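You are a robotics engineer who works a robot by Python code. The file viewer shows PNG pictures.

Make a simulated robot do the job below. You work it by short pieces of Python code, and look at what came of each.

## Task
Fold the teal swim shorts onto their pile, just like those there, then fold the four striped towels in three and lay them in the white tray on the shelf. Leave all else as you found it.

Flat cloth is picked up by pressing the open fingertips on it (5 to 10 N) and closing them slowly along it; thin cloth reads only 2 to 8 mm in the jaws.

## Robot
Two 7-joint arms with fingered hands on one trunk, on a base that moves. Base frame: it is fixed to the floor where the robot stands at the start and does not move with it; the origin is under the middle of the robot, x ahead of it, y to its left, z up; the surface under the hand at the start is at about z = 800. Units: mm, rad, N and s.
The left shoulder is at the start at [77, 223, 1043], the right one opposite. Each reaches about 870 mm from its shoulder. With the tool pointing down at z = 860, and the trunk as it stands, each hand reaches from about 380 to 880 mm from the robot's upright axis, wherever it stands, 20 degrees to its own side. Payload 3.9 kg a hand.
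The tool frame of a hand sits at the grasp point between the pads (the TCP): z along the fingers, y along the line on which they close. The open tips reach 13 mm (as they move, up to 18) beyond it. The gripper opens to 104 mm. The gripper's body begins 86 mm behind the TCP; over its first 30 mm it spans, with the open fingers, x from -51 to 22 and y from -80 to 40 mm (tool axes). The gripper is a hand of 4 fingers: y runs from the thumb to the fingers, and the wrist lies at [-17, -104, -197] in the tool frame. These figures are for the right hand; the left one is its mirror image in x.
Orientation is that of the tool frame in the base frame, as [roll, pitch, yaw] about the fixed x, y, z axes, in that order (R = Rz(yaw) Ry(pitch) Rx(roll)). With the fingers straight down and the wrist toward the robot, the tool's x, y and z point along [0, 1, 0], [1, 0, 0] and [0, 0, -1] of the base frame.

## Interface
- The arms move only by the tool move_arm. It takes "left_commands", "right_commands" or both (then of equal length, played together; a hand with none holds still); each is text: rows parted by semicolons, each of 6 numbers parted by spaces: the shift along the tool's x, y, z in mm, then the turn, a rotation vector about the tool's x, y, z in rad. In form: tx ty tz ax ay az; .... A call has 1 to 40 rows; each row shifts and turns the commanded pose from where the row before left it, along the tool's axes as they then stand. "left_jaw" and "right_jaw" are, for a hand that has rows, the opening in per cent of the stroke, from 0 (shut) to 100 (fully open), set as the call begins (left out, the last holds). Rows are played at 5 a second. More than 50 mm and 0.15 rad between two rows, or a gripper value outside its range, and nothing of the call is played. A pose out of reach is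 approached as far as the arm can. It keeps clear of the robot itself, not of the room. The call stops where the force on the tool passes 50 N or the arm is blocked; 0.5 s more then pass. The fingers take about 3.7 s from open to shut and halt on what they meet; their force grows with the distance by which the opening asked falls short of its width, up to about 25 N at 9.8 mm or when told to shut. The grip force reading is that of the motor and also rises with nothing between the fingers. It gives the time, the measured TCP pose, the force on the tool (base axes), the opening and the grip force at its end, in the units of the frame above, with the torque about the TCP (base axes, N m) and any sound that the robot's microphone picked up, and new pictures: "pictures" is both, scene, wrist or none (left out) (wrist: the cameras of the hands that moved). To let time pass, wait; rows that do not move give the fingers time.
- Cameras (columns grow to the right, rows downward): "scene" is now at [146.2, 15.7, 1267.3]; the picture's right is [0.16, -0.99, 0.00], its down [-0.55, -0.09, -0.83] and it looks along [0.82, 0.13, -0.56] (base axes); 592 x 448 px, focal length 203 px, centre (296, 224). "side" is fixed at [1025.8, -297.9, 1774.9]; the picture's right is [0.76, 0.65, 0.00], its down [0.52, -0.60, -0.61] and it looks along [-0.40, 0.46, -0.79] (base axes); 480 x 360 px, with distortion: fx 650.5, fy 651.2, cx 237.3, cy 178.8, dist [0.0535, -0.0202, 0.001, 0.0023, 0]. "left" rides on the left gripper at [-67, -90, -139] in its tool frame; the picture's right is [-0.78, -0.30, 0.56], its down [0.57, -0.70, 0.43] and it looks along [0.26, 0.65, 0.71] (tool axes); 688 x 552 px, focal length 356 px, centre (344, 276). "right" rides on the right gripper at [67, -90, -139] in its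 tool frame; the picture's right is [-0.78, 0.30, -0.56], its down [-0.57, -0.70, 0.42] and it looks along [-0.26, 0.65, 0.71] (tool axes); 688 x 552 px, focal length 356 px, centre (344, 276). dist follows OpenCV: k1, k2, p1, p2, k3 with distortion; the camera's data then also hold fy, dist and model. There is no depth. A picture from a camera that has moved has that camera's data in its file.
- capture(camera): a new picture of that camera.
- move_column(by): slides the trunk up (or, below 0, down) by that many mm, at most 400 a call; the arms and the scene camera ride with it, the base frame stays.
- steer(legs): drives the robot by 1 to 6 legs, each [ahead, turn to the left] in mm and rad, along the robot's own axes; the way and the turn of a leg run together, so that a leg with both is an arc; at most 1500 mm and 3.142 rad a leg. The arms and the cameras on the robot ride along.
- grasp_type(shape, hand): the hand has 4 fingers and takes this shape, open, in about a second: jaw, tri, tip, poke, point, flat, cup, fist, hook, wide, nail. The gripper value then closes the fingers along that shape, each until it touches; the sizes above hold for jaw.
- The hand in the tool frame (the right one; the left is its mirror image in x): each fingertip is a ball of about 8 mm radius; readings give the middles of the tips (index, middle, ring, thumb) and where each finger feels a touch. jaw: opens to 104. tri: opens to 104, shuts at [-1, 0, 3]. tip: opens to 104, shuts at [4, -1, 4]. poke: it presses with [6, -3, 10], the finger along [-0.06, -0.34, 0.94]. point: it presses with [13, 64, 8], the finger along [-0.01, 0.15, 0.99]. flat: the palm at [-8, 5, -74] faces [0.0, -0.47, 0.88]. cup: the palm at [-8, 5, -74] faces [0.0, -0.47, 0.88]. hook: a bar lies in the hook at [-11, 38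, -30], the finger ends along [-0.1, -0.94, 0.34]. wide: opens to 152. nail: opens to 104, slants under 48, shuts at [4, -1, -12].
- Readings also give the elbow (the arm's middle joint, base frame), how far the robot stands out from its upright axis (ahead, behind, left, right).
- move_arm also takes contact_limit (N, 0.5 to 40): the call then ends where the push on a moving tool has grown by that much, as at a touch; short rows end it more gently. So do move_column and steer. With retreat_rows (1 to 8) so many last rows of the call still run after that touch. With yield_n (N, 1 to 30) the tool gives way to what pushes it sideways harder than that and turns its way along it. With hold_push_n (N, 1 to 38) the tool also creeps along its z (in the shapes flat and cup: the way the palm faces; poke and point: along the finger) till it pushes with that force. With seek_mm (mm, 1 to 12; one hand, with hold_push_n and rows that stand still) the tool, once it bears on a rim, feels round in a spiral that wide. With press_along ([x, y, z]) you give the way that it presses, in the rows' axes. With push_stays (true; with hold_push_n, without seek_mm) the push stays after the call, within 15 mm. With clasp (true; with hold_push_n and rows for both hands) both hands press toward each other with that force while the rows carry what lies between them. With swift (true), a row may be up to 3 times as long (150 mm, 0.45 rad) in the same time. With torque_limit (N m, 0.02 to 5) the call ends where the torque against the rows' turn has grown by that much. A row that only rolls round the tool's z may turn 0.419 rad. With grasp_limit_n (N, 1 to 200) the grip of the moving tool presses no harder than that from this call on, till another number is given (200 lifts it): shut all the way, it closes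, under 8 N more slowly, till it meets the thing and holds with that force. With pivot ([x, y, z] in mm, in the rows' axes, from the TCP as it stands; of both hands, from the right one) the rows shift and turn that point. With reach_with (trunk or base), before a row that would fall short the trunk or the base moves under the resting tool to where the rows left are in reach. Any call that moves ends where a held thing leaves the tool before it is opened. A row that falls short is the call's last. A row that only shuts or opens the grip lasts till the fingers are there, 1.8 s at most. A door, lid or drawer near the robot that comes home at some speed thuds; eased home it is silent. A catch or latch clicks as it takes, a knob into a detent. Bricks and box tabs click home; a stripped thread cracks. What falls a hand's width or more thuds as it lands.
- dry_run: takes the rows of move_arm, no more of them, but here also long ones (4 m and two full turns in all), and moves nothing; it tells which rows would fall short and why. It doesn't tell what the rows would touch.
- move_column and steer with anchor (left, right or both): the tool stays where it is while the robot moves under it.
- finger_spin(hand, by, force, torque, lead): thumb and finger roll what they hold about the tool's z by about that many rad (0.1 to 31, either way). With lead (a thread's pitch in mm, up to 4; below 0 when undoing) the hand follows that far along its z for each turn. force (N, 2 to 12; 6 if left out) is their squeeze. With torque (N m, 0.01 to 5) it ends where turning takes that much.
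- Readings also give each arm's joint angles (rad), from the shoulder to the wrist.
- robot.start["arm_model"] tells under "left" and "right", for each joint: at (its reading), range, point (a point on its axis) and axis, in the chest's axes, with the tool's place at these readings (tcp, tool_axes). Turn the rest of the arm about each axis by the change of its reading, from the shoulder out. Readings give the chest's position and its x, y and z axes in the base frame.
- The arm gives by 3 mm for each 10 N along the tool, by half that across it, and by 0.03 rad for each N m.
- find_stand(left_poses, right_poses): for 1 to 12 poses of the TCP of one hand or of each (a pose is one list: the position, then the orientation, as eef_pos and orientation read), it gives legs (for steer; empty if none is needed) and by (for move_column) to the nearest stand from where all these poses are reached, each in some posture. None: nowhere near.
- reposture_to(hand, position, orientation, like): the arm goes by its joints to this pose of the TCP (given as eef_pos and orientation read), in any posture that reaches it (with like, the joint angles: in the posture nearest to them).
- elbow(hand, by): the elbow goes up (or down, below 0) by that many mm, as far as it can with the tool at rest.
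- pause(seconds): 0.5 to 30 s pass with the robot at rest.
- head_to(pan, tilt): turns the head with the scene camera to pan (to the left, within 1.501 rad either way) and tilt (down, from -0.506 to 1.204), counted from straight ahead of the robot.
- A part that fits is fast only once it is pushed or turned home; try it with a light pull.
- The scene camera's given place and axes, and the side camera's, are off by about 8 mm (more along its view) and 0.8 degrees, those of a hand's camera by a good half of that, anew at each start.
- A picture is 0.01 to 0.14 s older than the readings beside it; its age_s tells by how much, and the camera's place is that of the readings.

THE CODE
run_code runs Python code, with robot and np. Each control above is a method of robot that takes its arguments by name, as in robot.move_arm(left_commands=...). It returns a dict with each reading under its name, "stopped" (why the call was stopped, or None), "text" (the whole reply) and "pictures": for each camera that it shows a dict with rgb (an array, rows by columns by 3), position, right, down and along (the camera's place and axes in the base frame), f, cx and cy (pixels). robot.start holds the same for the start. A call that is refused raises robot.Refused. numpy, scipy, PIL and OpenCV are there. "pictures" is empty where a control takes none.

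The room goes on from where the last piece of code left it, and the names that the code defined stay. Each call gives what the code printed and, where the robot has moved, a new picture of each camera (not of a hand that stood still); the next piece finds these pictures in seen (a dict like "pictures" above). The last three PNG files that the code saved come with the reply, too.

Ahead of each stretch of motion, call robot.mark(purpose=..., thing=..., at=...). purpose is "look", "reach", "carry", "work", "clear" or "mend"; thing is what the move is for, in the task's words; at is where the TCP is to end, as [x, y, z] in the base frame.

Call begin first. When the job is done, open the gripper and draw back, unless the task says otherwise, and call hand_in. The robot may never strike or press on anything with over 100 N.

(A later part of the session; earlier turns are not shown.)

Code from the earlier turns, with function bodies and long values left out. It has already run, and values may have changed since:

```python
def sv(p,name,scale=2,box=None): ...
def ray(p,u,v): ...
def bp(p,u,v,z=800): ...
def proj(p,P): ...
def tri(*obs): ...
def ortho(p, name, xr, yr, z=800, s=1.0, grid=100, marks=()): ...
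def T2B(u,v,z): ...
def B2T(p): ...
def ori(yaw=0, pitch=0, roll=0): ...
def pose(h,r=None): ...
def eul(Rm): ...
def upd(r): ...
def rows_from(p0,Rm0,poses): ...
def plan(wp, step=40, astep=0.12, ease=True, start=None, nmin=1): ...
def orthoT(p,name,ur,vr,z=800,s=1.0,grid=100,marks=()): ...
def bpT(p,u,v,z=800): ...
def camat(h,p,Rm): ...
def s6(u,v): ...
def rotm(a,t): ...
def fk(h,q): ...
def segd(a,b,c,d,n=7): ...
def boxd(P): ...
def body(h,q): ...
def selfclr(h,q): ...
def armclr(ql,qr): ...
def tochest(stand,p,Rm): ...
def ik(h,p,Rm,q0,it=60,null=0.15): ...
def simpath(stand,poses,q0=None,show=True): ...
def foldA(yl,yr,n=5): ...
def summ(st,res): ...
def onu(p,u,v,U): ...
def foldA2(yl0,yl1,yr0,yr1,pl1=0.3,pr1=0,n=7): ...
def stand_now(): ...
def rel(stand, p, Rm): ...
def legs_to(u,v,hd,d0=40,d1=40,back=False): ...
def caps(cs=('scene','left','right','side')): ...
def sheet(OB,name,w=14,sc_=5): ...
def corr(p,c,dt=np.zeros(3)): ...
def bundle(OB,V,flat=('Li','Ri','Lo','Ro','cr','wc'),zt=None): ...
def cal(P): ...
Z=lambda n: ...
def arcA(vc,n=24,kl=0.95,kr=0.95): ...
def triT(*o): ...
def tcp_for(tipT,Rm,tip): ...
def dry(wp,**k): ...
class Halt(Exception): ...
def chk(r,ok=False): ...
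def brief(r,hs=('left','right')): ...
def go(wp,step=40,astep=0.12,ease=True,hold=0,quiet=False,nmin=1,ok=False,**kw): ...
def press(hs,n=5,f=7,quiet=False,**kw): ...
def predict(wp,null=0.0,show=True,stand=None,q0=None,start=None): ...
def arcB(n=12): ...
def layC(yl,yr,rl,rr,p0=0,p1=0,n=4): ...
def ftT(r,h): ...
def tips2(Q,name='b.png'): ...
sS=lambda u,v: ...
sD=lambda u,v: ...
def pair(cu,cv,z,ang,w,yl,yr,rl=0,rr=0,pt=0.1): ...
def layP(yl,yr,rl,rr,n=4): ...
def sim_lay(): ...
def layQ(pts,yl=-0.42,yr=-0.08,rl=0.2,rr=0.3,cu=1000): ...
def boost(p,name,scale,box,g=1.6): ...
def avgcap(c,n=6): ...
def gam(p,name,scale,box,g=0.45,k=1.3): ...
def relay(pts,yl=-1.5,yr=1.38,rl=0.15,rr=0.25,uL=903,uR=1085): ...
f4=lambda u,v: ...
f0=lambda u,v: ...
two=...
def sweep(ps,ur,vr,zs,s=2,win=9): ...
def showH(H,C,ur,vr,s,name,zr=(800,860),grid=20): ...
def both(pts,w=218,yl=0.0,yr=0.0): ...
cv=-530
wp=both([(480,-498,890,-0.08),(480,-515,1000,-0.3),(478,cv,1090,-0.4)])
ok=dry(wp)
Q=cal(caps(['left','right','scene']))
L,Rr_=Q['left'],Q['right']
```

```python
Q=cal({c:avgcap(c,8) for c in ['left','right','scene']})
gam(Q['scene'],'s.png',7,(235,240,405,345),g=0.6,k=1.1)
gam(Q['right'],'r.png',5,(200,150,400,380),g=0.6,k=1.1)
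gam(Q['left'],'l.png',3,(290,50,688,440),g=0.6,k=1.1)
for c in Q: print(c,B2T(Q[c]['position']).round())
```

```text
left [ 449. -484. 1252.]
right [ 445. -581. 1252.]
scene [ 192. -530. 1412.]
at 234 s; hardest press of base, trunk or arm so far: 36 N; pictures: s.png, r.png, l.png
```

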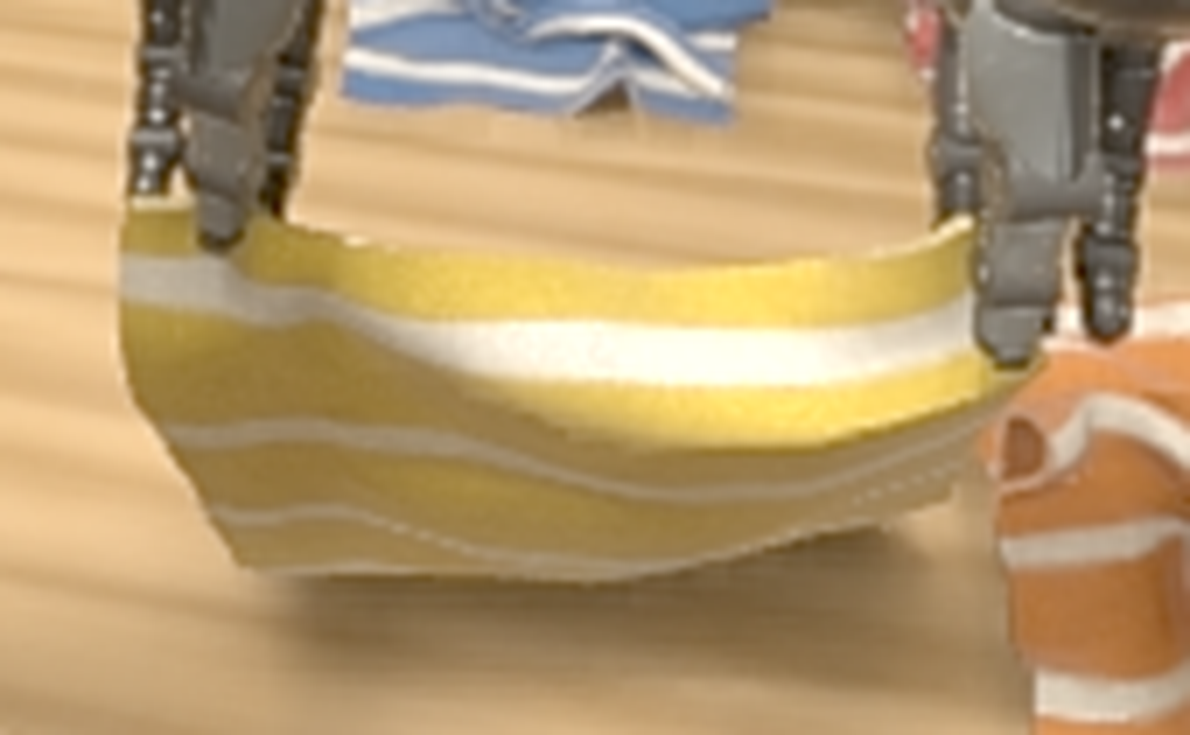

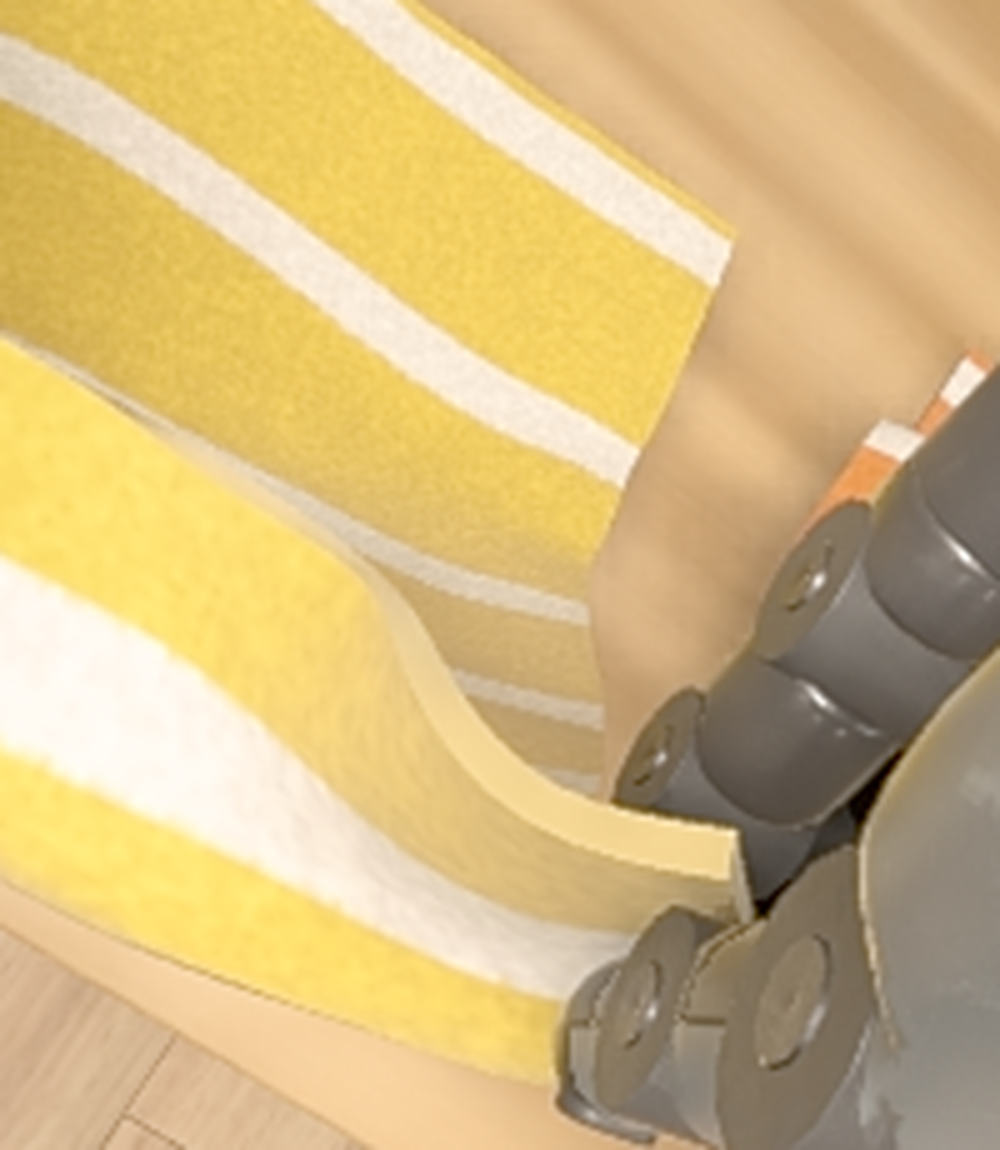

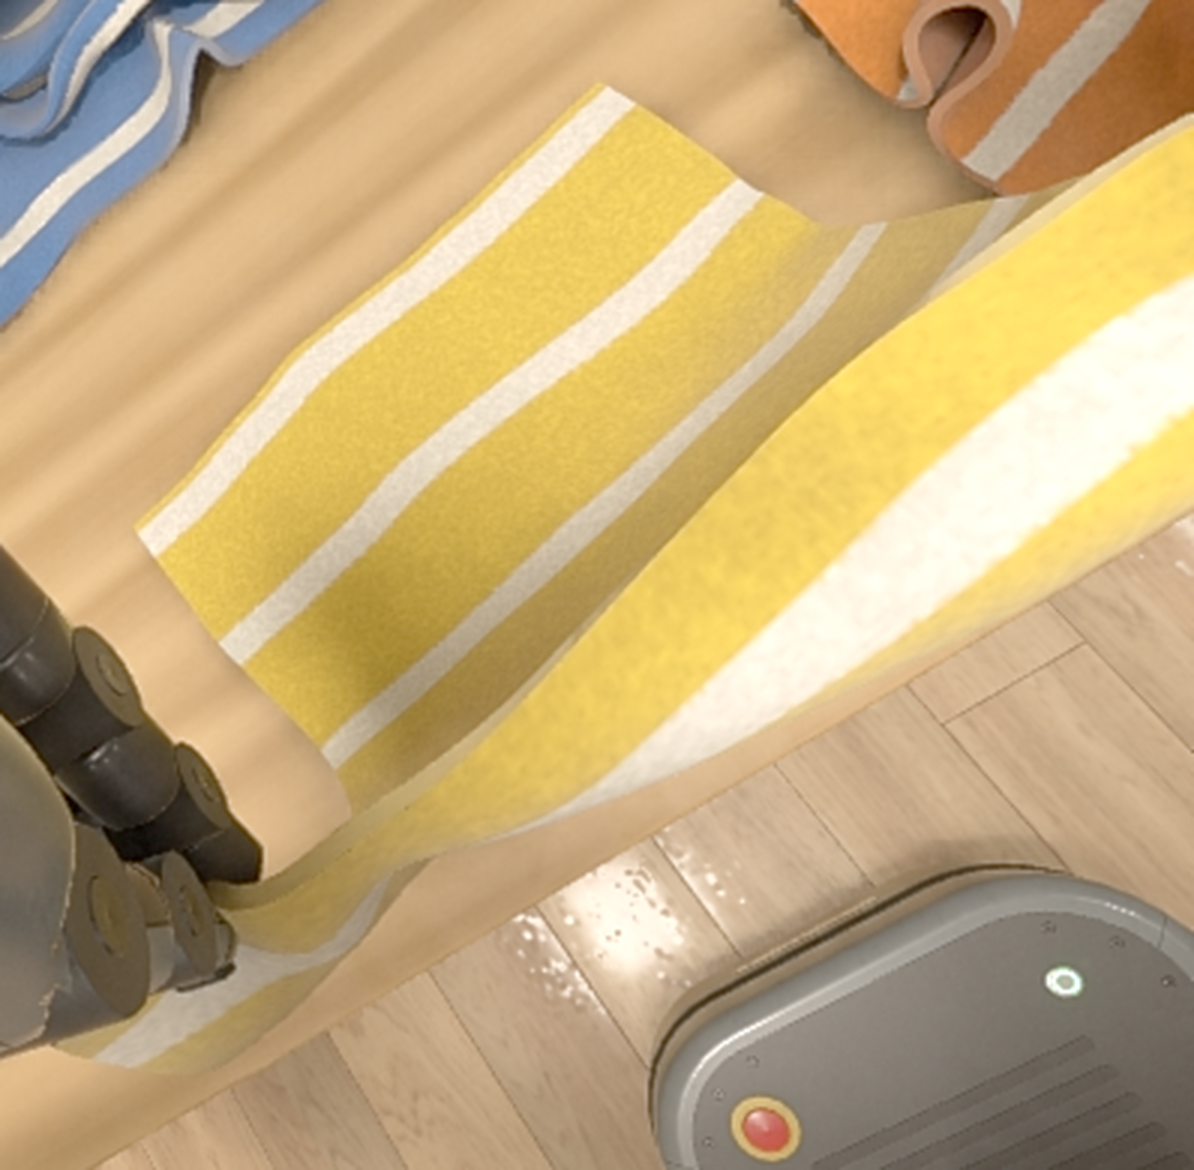

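```python
Ps=Q['scene']
for px in [(253,280),(260.7,302.4),(267.5,314),(272,321.7)]:
    o=B2T(Ps['position']); d=bpT(Ps,*px,800)-o; k=(-392-o[1])/d[1]; print((o+k*d).round())
def two_h(pts,w=222,ds=0,yl=0.0,yr=0.0,ang=0.0):
    # pts: (u,v,z,pitch,phi); ds = s_right - s_left
    L=[];R_=[]
    for (u,v,z,pt,ph) in pts:
        e=np.array([np.sin(ph)*np.cos(ang),np.sin(ph)*np.sin(ang),np.cos(ph)])*ds/2+np.array([-np.sin(ang),np.cos(ang),0])*w/2
        c=np.array([u,v,z],float)
        L.append((T2B(*(c+e)),ori(ang+yl,pt))); R_.append((T2B(*(c-e)),ori(ang+yr,pt)))
    return {'left':L,'right':R_}
cv=-528
wp=two_h([(560,cv,1145,-0.3,0),(625,cv,1180,-0.2,0),(715,cv,1180,-0.1,0)],ds=26)
w,q=predict(wp); ok=dry(wp)
wpb=two_h([(560,cv,1145,-0.3,0),(625,cv,1180,-0.2,0),(715,cv,1180,-0.1,0),(505,cv,968,-0.15,0),(492,cv,928,-0.2,0.1),(540,cv,900,-0.35,0.7),(580,cv,862,-0.5,1.1),(600,cv,830,-0.55,1.45)],ds=26)
predict(wpb); dry(wpb)
```

```text
[ 444. -392. 1087.]
[ 457. -392.  993.]
[ 482. -392.  905.]
[ 502. -392.  830.]
{'err': 0.09, 'elbz': 1154.82, 'self': 143.67, 'arms': 49.87, 'lim': 0.03, 'q4': 2.32, 'shelf': 46.19, 'wall': 425.0} {'left': ([1.43, 0.83, -0.75, 1.54, 1.13, -1.73, 0.86], [406.0, -201.0, 1215.0]), 'right': ([1.51, 0.83, -0.95, 1.55, 1.2, -1.61, 0.96], [402.0, -884.0, 1232.0])}
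8 rows: every row is in reach
{'err': 15.43, 'elbz': 1055.46, 'self': 143.58, 'arms': 49.91, 'lim': 0.03, 'q4': 2.48, 'shelf': 46.5, 'wall': 425.43} {'left': ([0.85, 0.76, -0.95, 1.66, 1.04, -1.53, 0.95], [356.0, -175.0, 1055.0]), 'right': ([1.02, 0.81, -1.19, 1.75, 1.16, -1.41, 1.12], [368.0, -917.0, 1094.0])}
23 rows: every row is in reach
at 234 s; hardest press of base, trunk or arm so far: 36 N; pictures: scene, side
```

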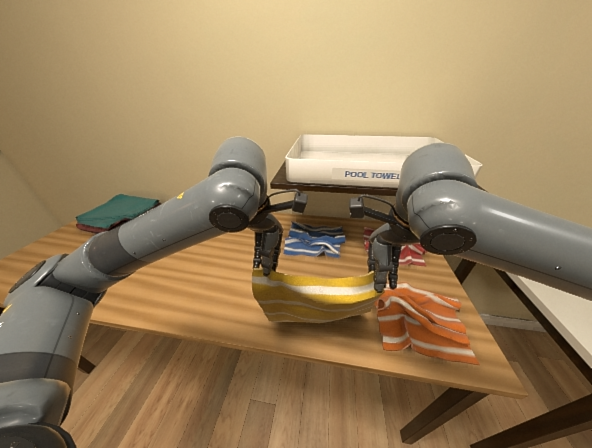

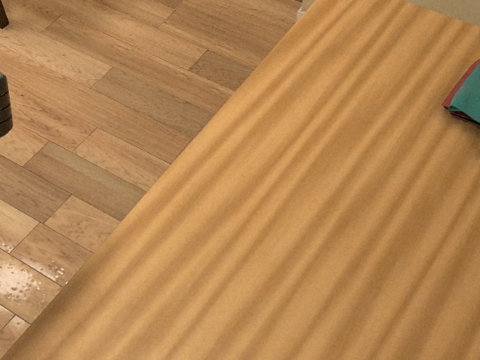

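```python
robot.mark(purpose='work',thing='yellow striped towel',at=wp['left'][-1][0].tolist())
r=go(wp,step=28)
Q=cal(caps(['left','right','scene']))
two(Q,(560,900),(-740,-340),806,'a.png',s=1.8,grid=50)
```

```text
t=236.9 stopped=None
 left T[ 714.8 -417.1 1192.5] y[ 0.99 -0.01 -0.1 ] z[-0.1   0.   -0.99] F[0.4, 0.2, 0.1] open 0.0 gf 25.0
    q[1.52, 0.92, -0.91, 1.56, 1.26, -1.63, 0.89] elbow[ 396. -189. 1243.]
 right T[ 715.4 -638.7 1166.7] y[ 0.99  0.   -0.1 ] z[-0.1  -0.   -0.99] F[0.0, 0.2, -0.3] open 0.0 gf 24.5
    q[1.52, 0.85, -0.97, 1.56, 1.22, -1.59, 0.96] elbow[ 402. -886. 1237.]
 base T[  53. -543.] hd -0.010 chest z 1175
at 237 s; hardest press of base, trunk or arm so far: 36 N; pictures: scene, right, left, side, a.png
```

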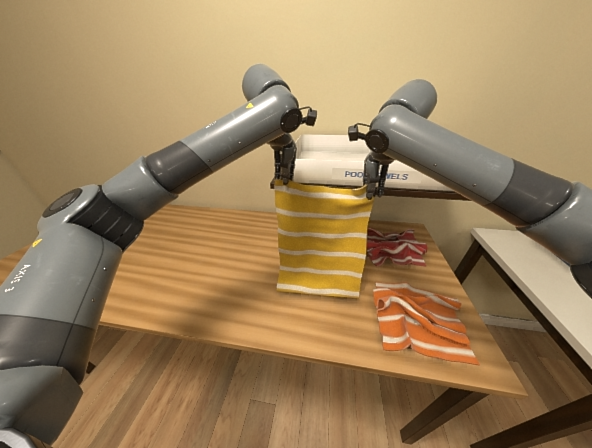

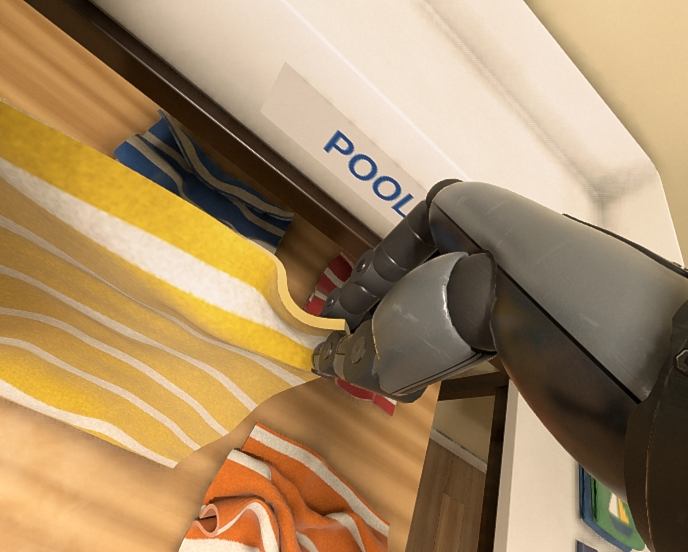

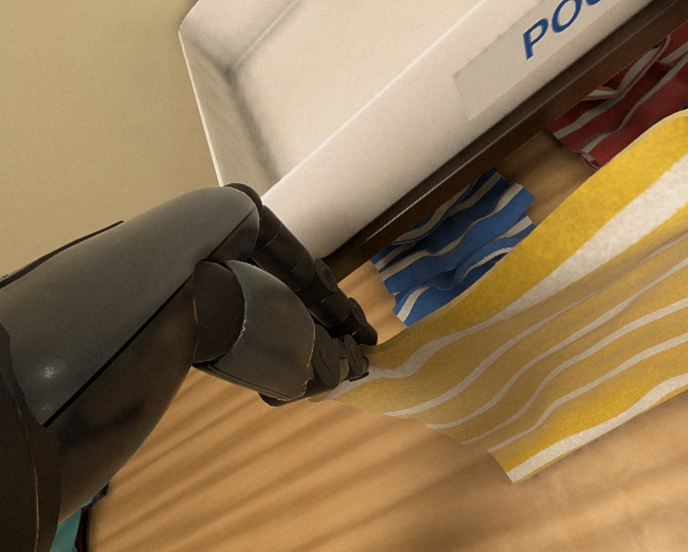

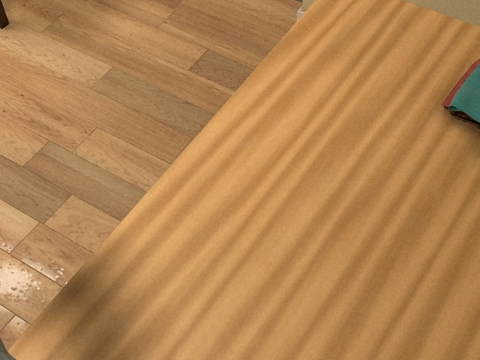

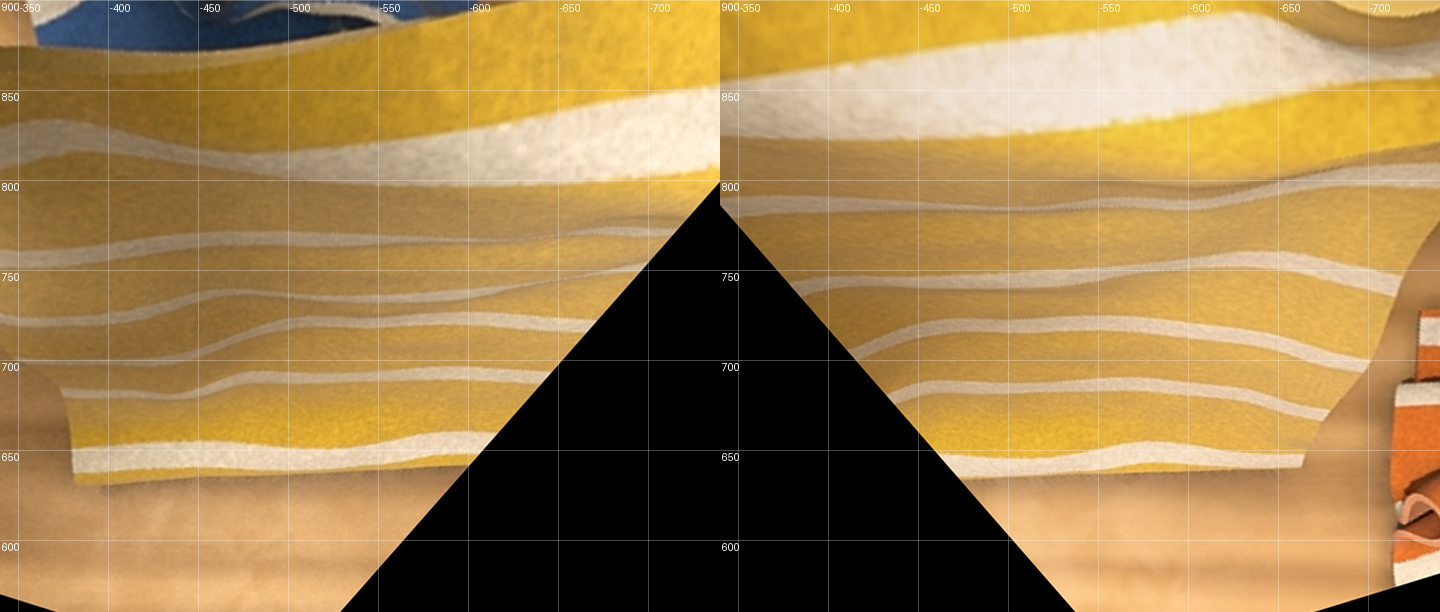

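```python
Q=cal({c:avgcap(c,8) for c in ['left','right','scene']})
gam(Q['scene'],'s.png',8,(265,170,390,310),g=0.8,k=1.0)
gam(Q['left'],'l.png',5,(290,320,550,500),g=0.8,k=1.0)
gam(Q['right'],'r.png',6,(150,300,360,490),g=0.8,k=1.0)
```

```text
at 239 s; hardest press of base, trunk or arm so far: 36 N; pictures: s.png, l.png, r.png
```

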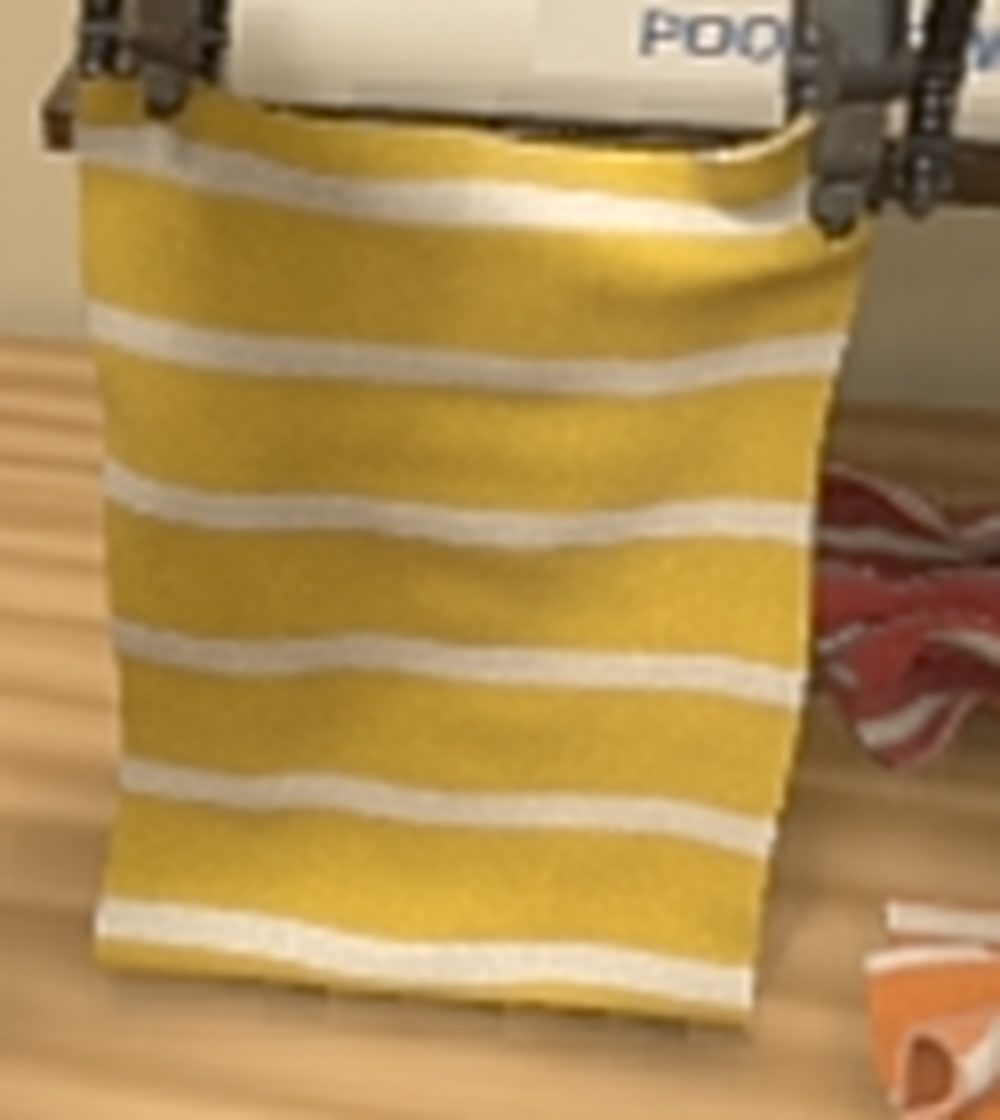

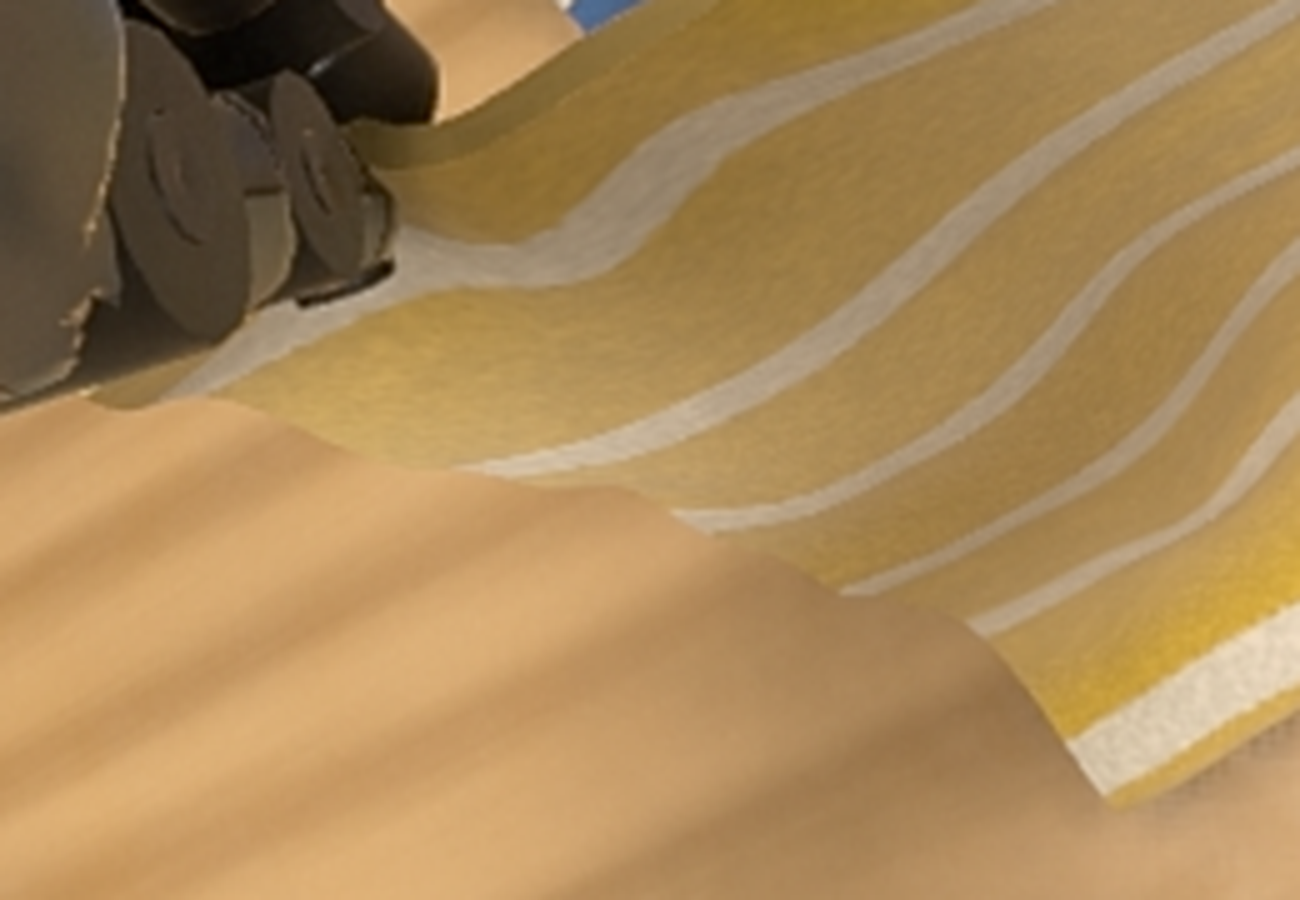

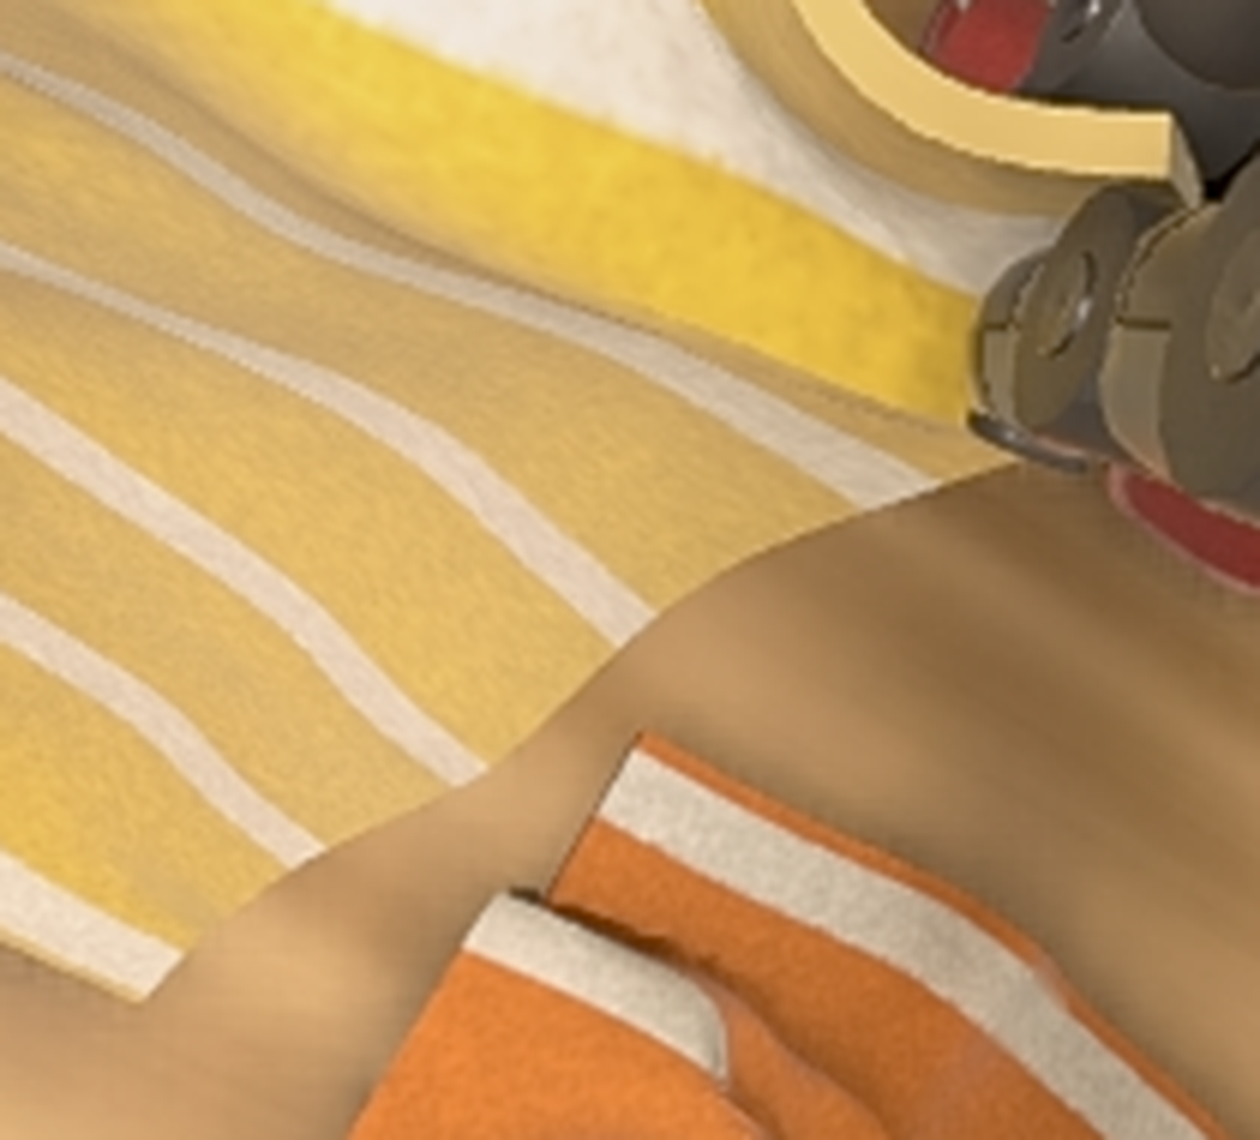

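```python
S_=lambda x,y:(Q['scene'],265+x/8,170+y/8); L_=lambda x,y:(Q['left'],290+x/5,320+y/5); R2=lambda x,y:(Q['right'],150+x/6,300+y/6)
pl_=[triT(S_(*a),L_(*b)) for a,b in [((78,146),(185,397)),((88,318),(480,470)),((105,478),(692,520)),((112,638),(855,593)),((120,772),(980,630)),((97,918),(1088,768))]]
pr_=[triT(S_(*a),R2(*b)) for a,b in [((843,352),(900,498)),((812,522),(638,628)),((803,690),(470,776)),((775,836),(310,858)),((754,988),(165,975))]]
print(np.linalg.norm(np.diff(pl_,axis=0),axis=1).round(),np.linalg.norm(np.diff(pr_,axis=0),axis=1).round())
print([round(np.linalg.norm(a-b)) for a,b in zip(pl_[1:],pr_)])
```

```text
[ 706. -377. 1165.] [array([0.6, 0.4]), array([-3.4,  1.5])]
[ 700. -378. 1098.] [array([0.9, 0.3]), array([-3.7,  2. ])]
[ 693. -381. 1029.] [array([0.9, 0.2]), array([-2.9,  1.7])]
[ 680. -382.  956.] [array([0.8, 0.2]), array([-2.4,  1.5])]
[ 669. -385.  887.] [array([1.2, 0.2]), array([-3.1,  2. ])]
[ 638. -378.  827.] [array([1.3, 0.2]), array([-3.2,  2.1])]
[ 704. -653. 1106.] [array([ 1.9, -0.4]), array([-7.6, -3.6])]
[ 696. -654. 1036.] [array([ 2. , -0.2]), array([-6.7, -3.5])]
[ 682. -661.  965.] [array([ 2. , -0.1]), array([-6. , -3.1])]
[ 669. -661.  896.] [array([2., 0.]), array([-5.4, -2.9])]
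[ 646. -662.  827.] [array([2.1, 0.1]), array([-5.2, -2.8])]
[68. 70. 74. 69. 68.] [70. 73. 70. 72.]
[275, 273, 280, 276, 284]
at 239 s; hardest press of base, trunk or arm so far: 36 N; pictures: none, as the robot has not moved
```

```python
print(triT(S_(888,903),R2(640,735)))
print(bpT(*S_(888,903),806).round(), bpT(*R2(640,735),806).round())
for a in [(97,968),(750,1022)]: print(bpT(*S_(*a),806).round())
print(bpT(*L_(1115,808),806).round(),bpT(*R2(138,1002),806).round())
Q2=cal(caps(['scene','left']))
print(np.abs(Q2['left']['rgb'].astype(float)-Q['left']['rgb']).mean())
gam(Q2['left'],'l.png',4,(420,340,688,540),g=1.0,k=1.0)
```

```text
[ 726. -733.  798.] [array([ 2. , -0.1]), array([-4.6, -2.2])]
[ 726.44232236 -733.08772205  798.04042967]
[ 718. -723.  806.] [ 725. -738.  806.]
[ 628. -374.  806.]
[ 644. -656.  806.]
[ 629. -379.  806.] [ 640. -670.  806.]
4.7875618346955395
at 239 s; hardest press of base, trunk or arm so far: 36 N; pictures: l.png
```

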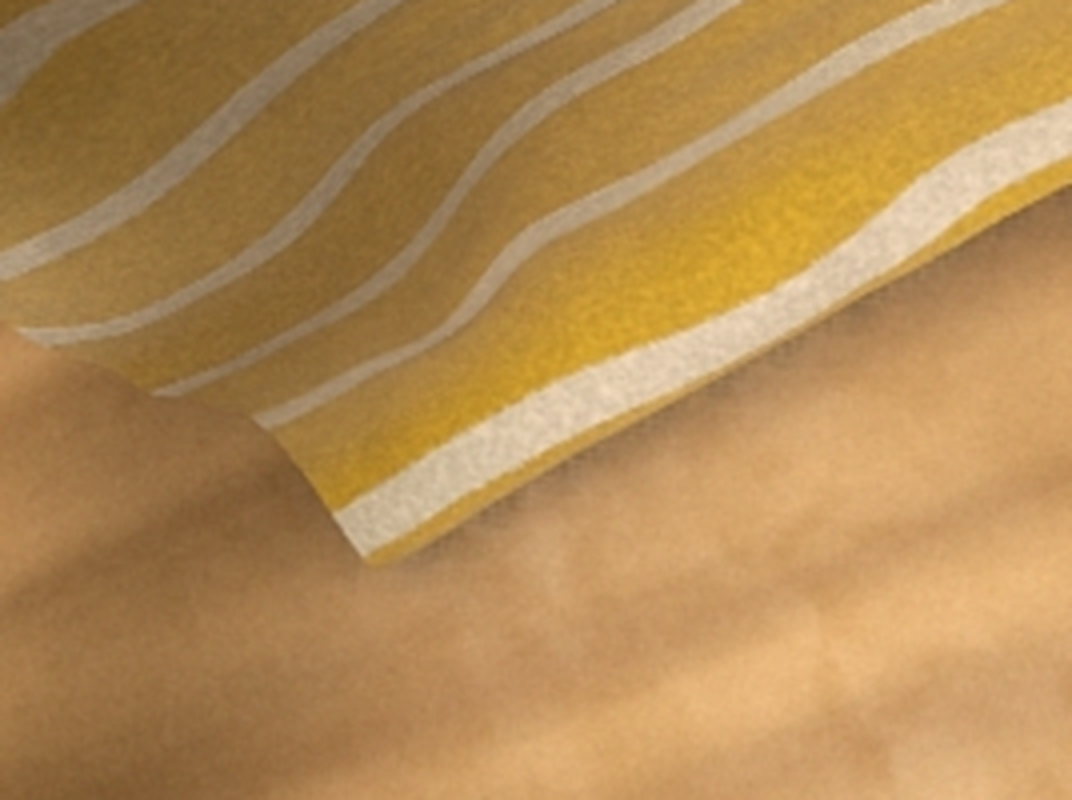

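```python
wp=two_h([(735,cv,1200,-0.05,0),(765,cv,1204,0.05,0)],ds=26)
predict(wp); ok=dry(wp)
if ok:
    robot.mark(purpose='work',thing='yellow striped towel',at=T2B(540,cv,1005).tolist())
    r=go(wp,step=12,hold=3)
    Q=cal(caps(['left','right','scene']))
    two(Q,(560,900),(-740,-340),815,'a.png',s=1.8,grid=50)
```

```text
{'err': 0.0, 'elbz': 1242.35, 'self': 137.7, 'arms': 55.76, 'lim': 0.38, 'q4': 1.51, 'shelf': 18.85, 'wall': 375.0} {'left': ([1.56, 0.87, -0.95, 1.42, 1.13, -1.5, 0.84], [404.0, -206.0, 1249.0]), 'right': ([1.57, 0.79, -1.01, 1.42, 1.11, -1.46, 0.91], [407.0, -869.0, 1243.0])}
2 rows: every row is in reach
t=241.6 stopped=None
 left T[ 764.9 -416.7 1216.6] y[1.   0.   0.06] z[ 0.06  0.   -1.  ] F[0.4, 0.1, -0.1] open 0.0 gf 24.4
    q[1.57, 0.88, -0.96, 1.44, 1.14, -1.49, 0.85] elbow[ 403. -204. 1250.]
 right T[ 765.1 -639.4 1191. ] y[ 1.   -0.    0.05] z[ 0.05 -0.   -1.  ] F[0.0, 0.4, -0.4] open 0.0 gf 25.3
    q[1.58, 0.8, -1.02, 1.43, 1.12, -1.46, 0.92] elbow[ 407. -871. 1245.]
 base T[  53. -543.] hd -0.010 chest z 1174
   left_mean force : [0.31, 0.14, 0.06]
   right_mean force : [-0.01, 0.45, -0.2]
at 242 s; hardest press of base, trunk or arm so far: 36 N; pictures: scene, right, left, side, a.png
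```

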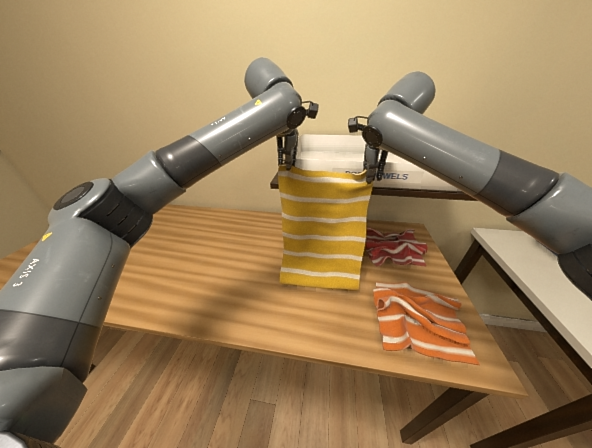

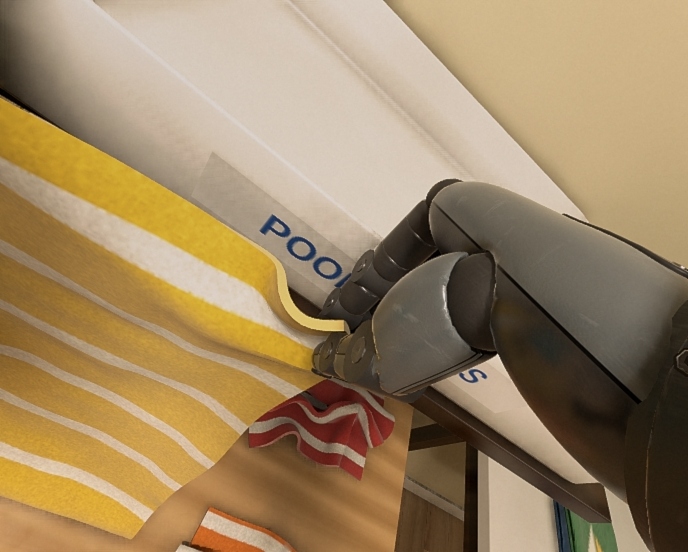

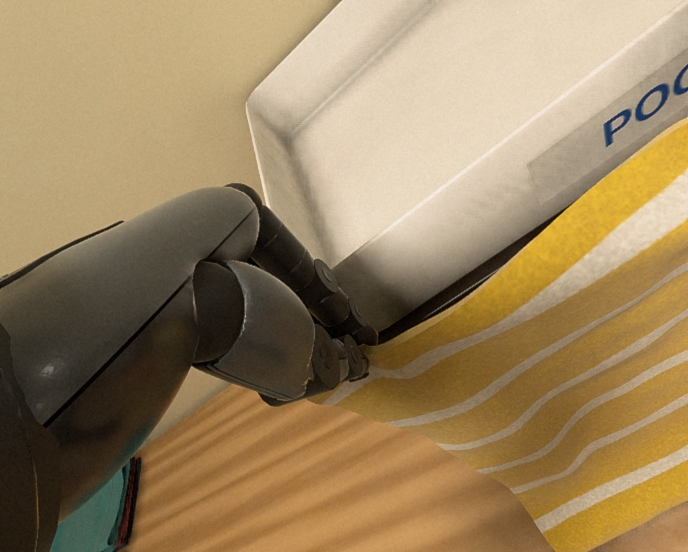

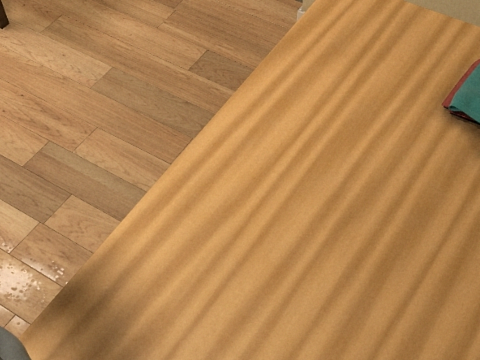

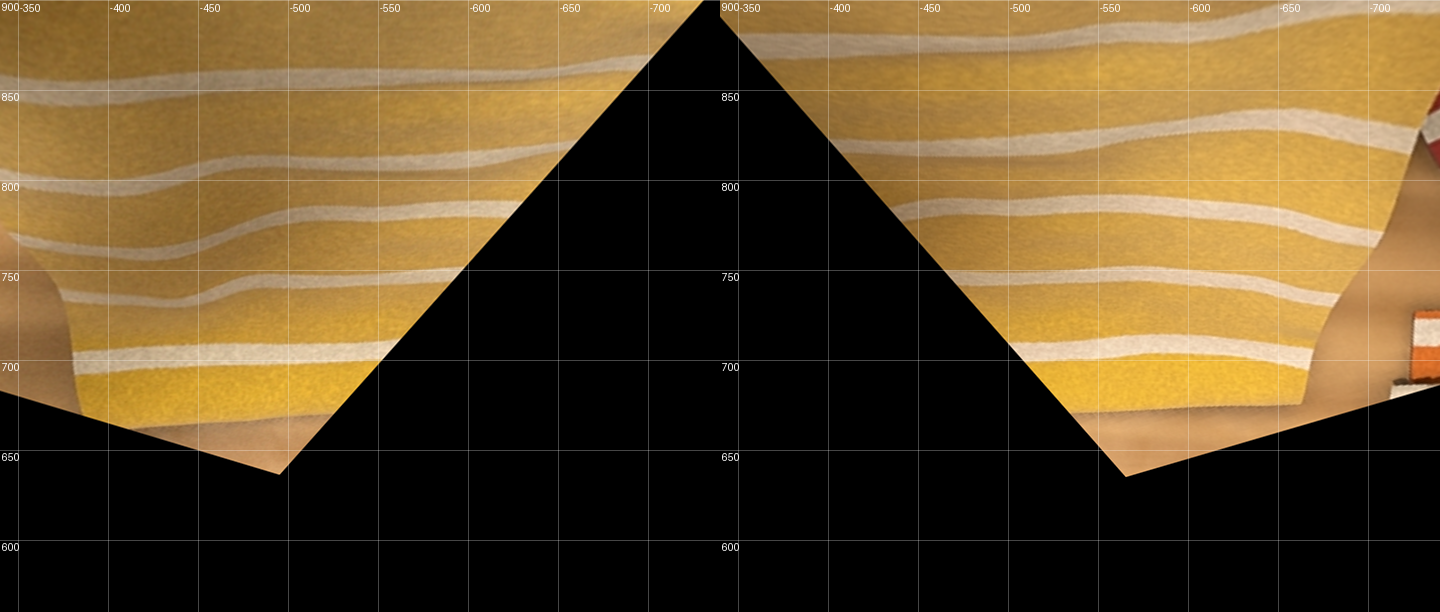

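```python
wp=two_h([(768,cv,1235,0.1,0),(778,cv,1256,0.15,0)],ds=26)
predict(wp); ok=dry(wp)
if ok:
    r=go(wp,step=10,hold=2)
    Q=cal(caps(['left','right','scene']))
    gam(Q['scene'],'s.png',6,(255,130,405,310),g=0.8,k=1.0)
    two(Q,(620,920),(-740,-340),815,'a.png',s=1.8,grid=50)
```

```text
{'err': 0.0, 'elbz': 1252.18, 'self': 133.05, 'arms': 55.68, 'lim': 0.51, 'q4': 1.41, 'shelf': 34.1, 'wall': 362.0} {'left': ([1.65, 0.85, -0.95, 1.35, 1.11, -1.47, 0.81], [403.0, -216.0, 1270.0]), 'right': ([1.65, 0.79, -1.01, 1.36, 1.08, -1.43, 0.89], [406.0, -860.0, 1264.0])}
2 rows: every row is in reach
t=245.0 stopped=None
 left T[ 778.1 -417.  1269.2] y[0.99 0.   0.15] z[ 0.15  0.   -0.99] F[0.2, 0.4, 0.1] open 0.0 gf 25.1
    q[1.64, 0.85, -0.94, 1.35, 1.1, -1.48, 0.81] elbow[ 405. -217. 1269.]
 right T[ 778.  -638.4 1242.4] y[ 0.99 -0.    0.15] z[ 0.15 -0.   -0.99] F[-0.2, 0.3, -0.3] open 0.0 gf 25.1
    q[1.64, 0.78, -1.0, 1.36, 1.08, -1.44, 0.89] elbow[ 408. -860. 1263.]
 base T[  53. -543.] hd -0.010 chest z 1174
   left_mean force : [0.27, 0.37, 0.09]
   right_mean force : [-0.12, 0.36, -0.24]
at 245 s; hardest press of base, trunk or arm so far: 36 N; pictures: scene, right, left, side, s.png, a.png
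```

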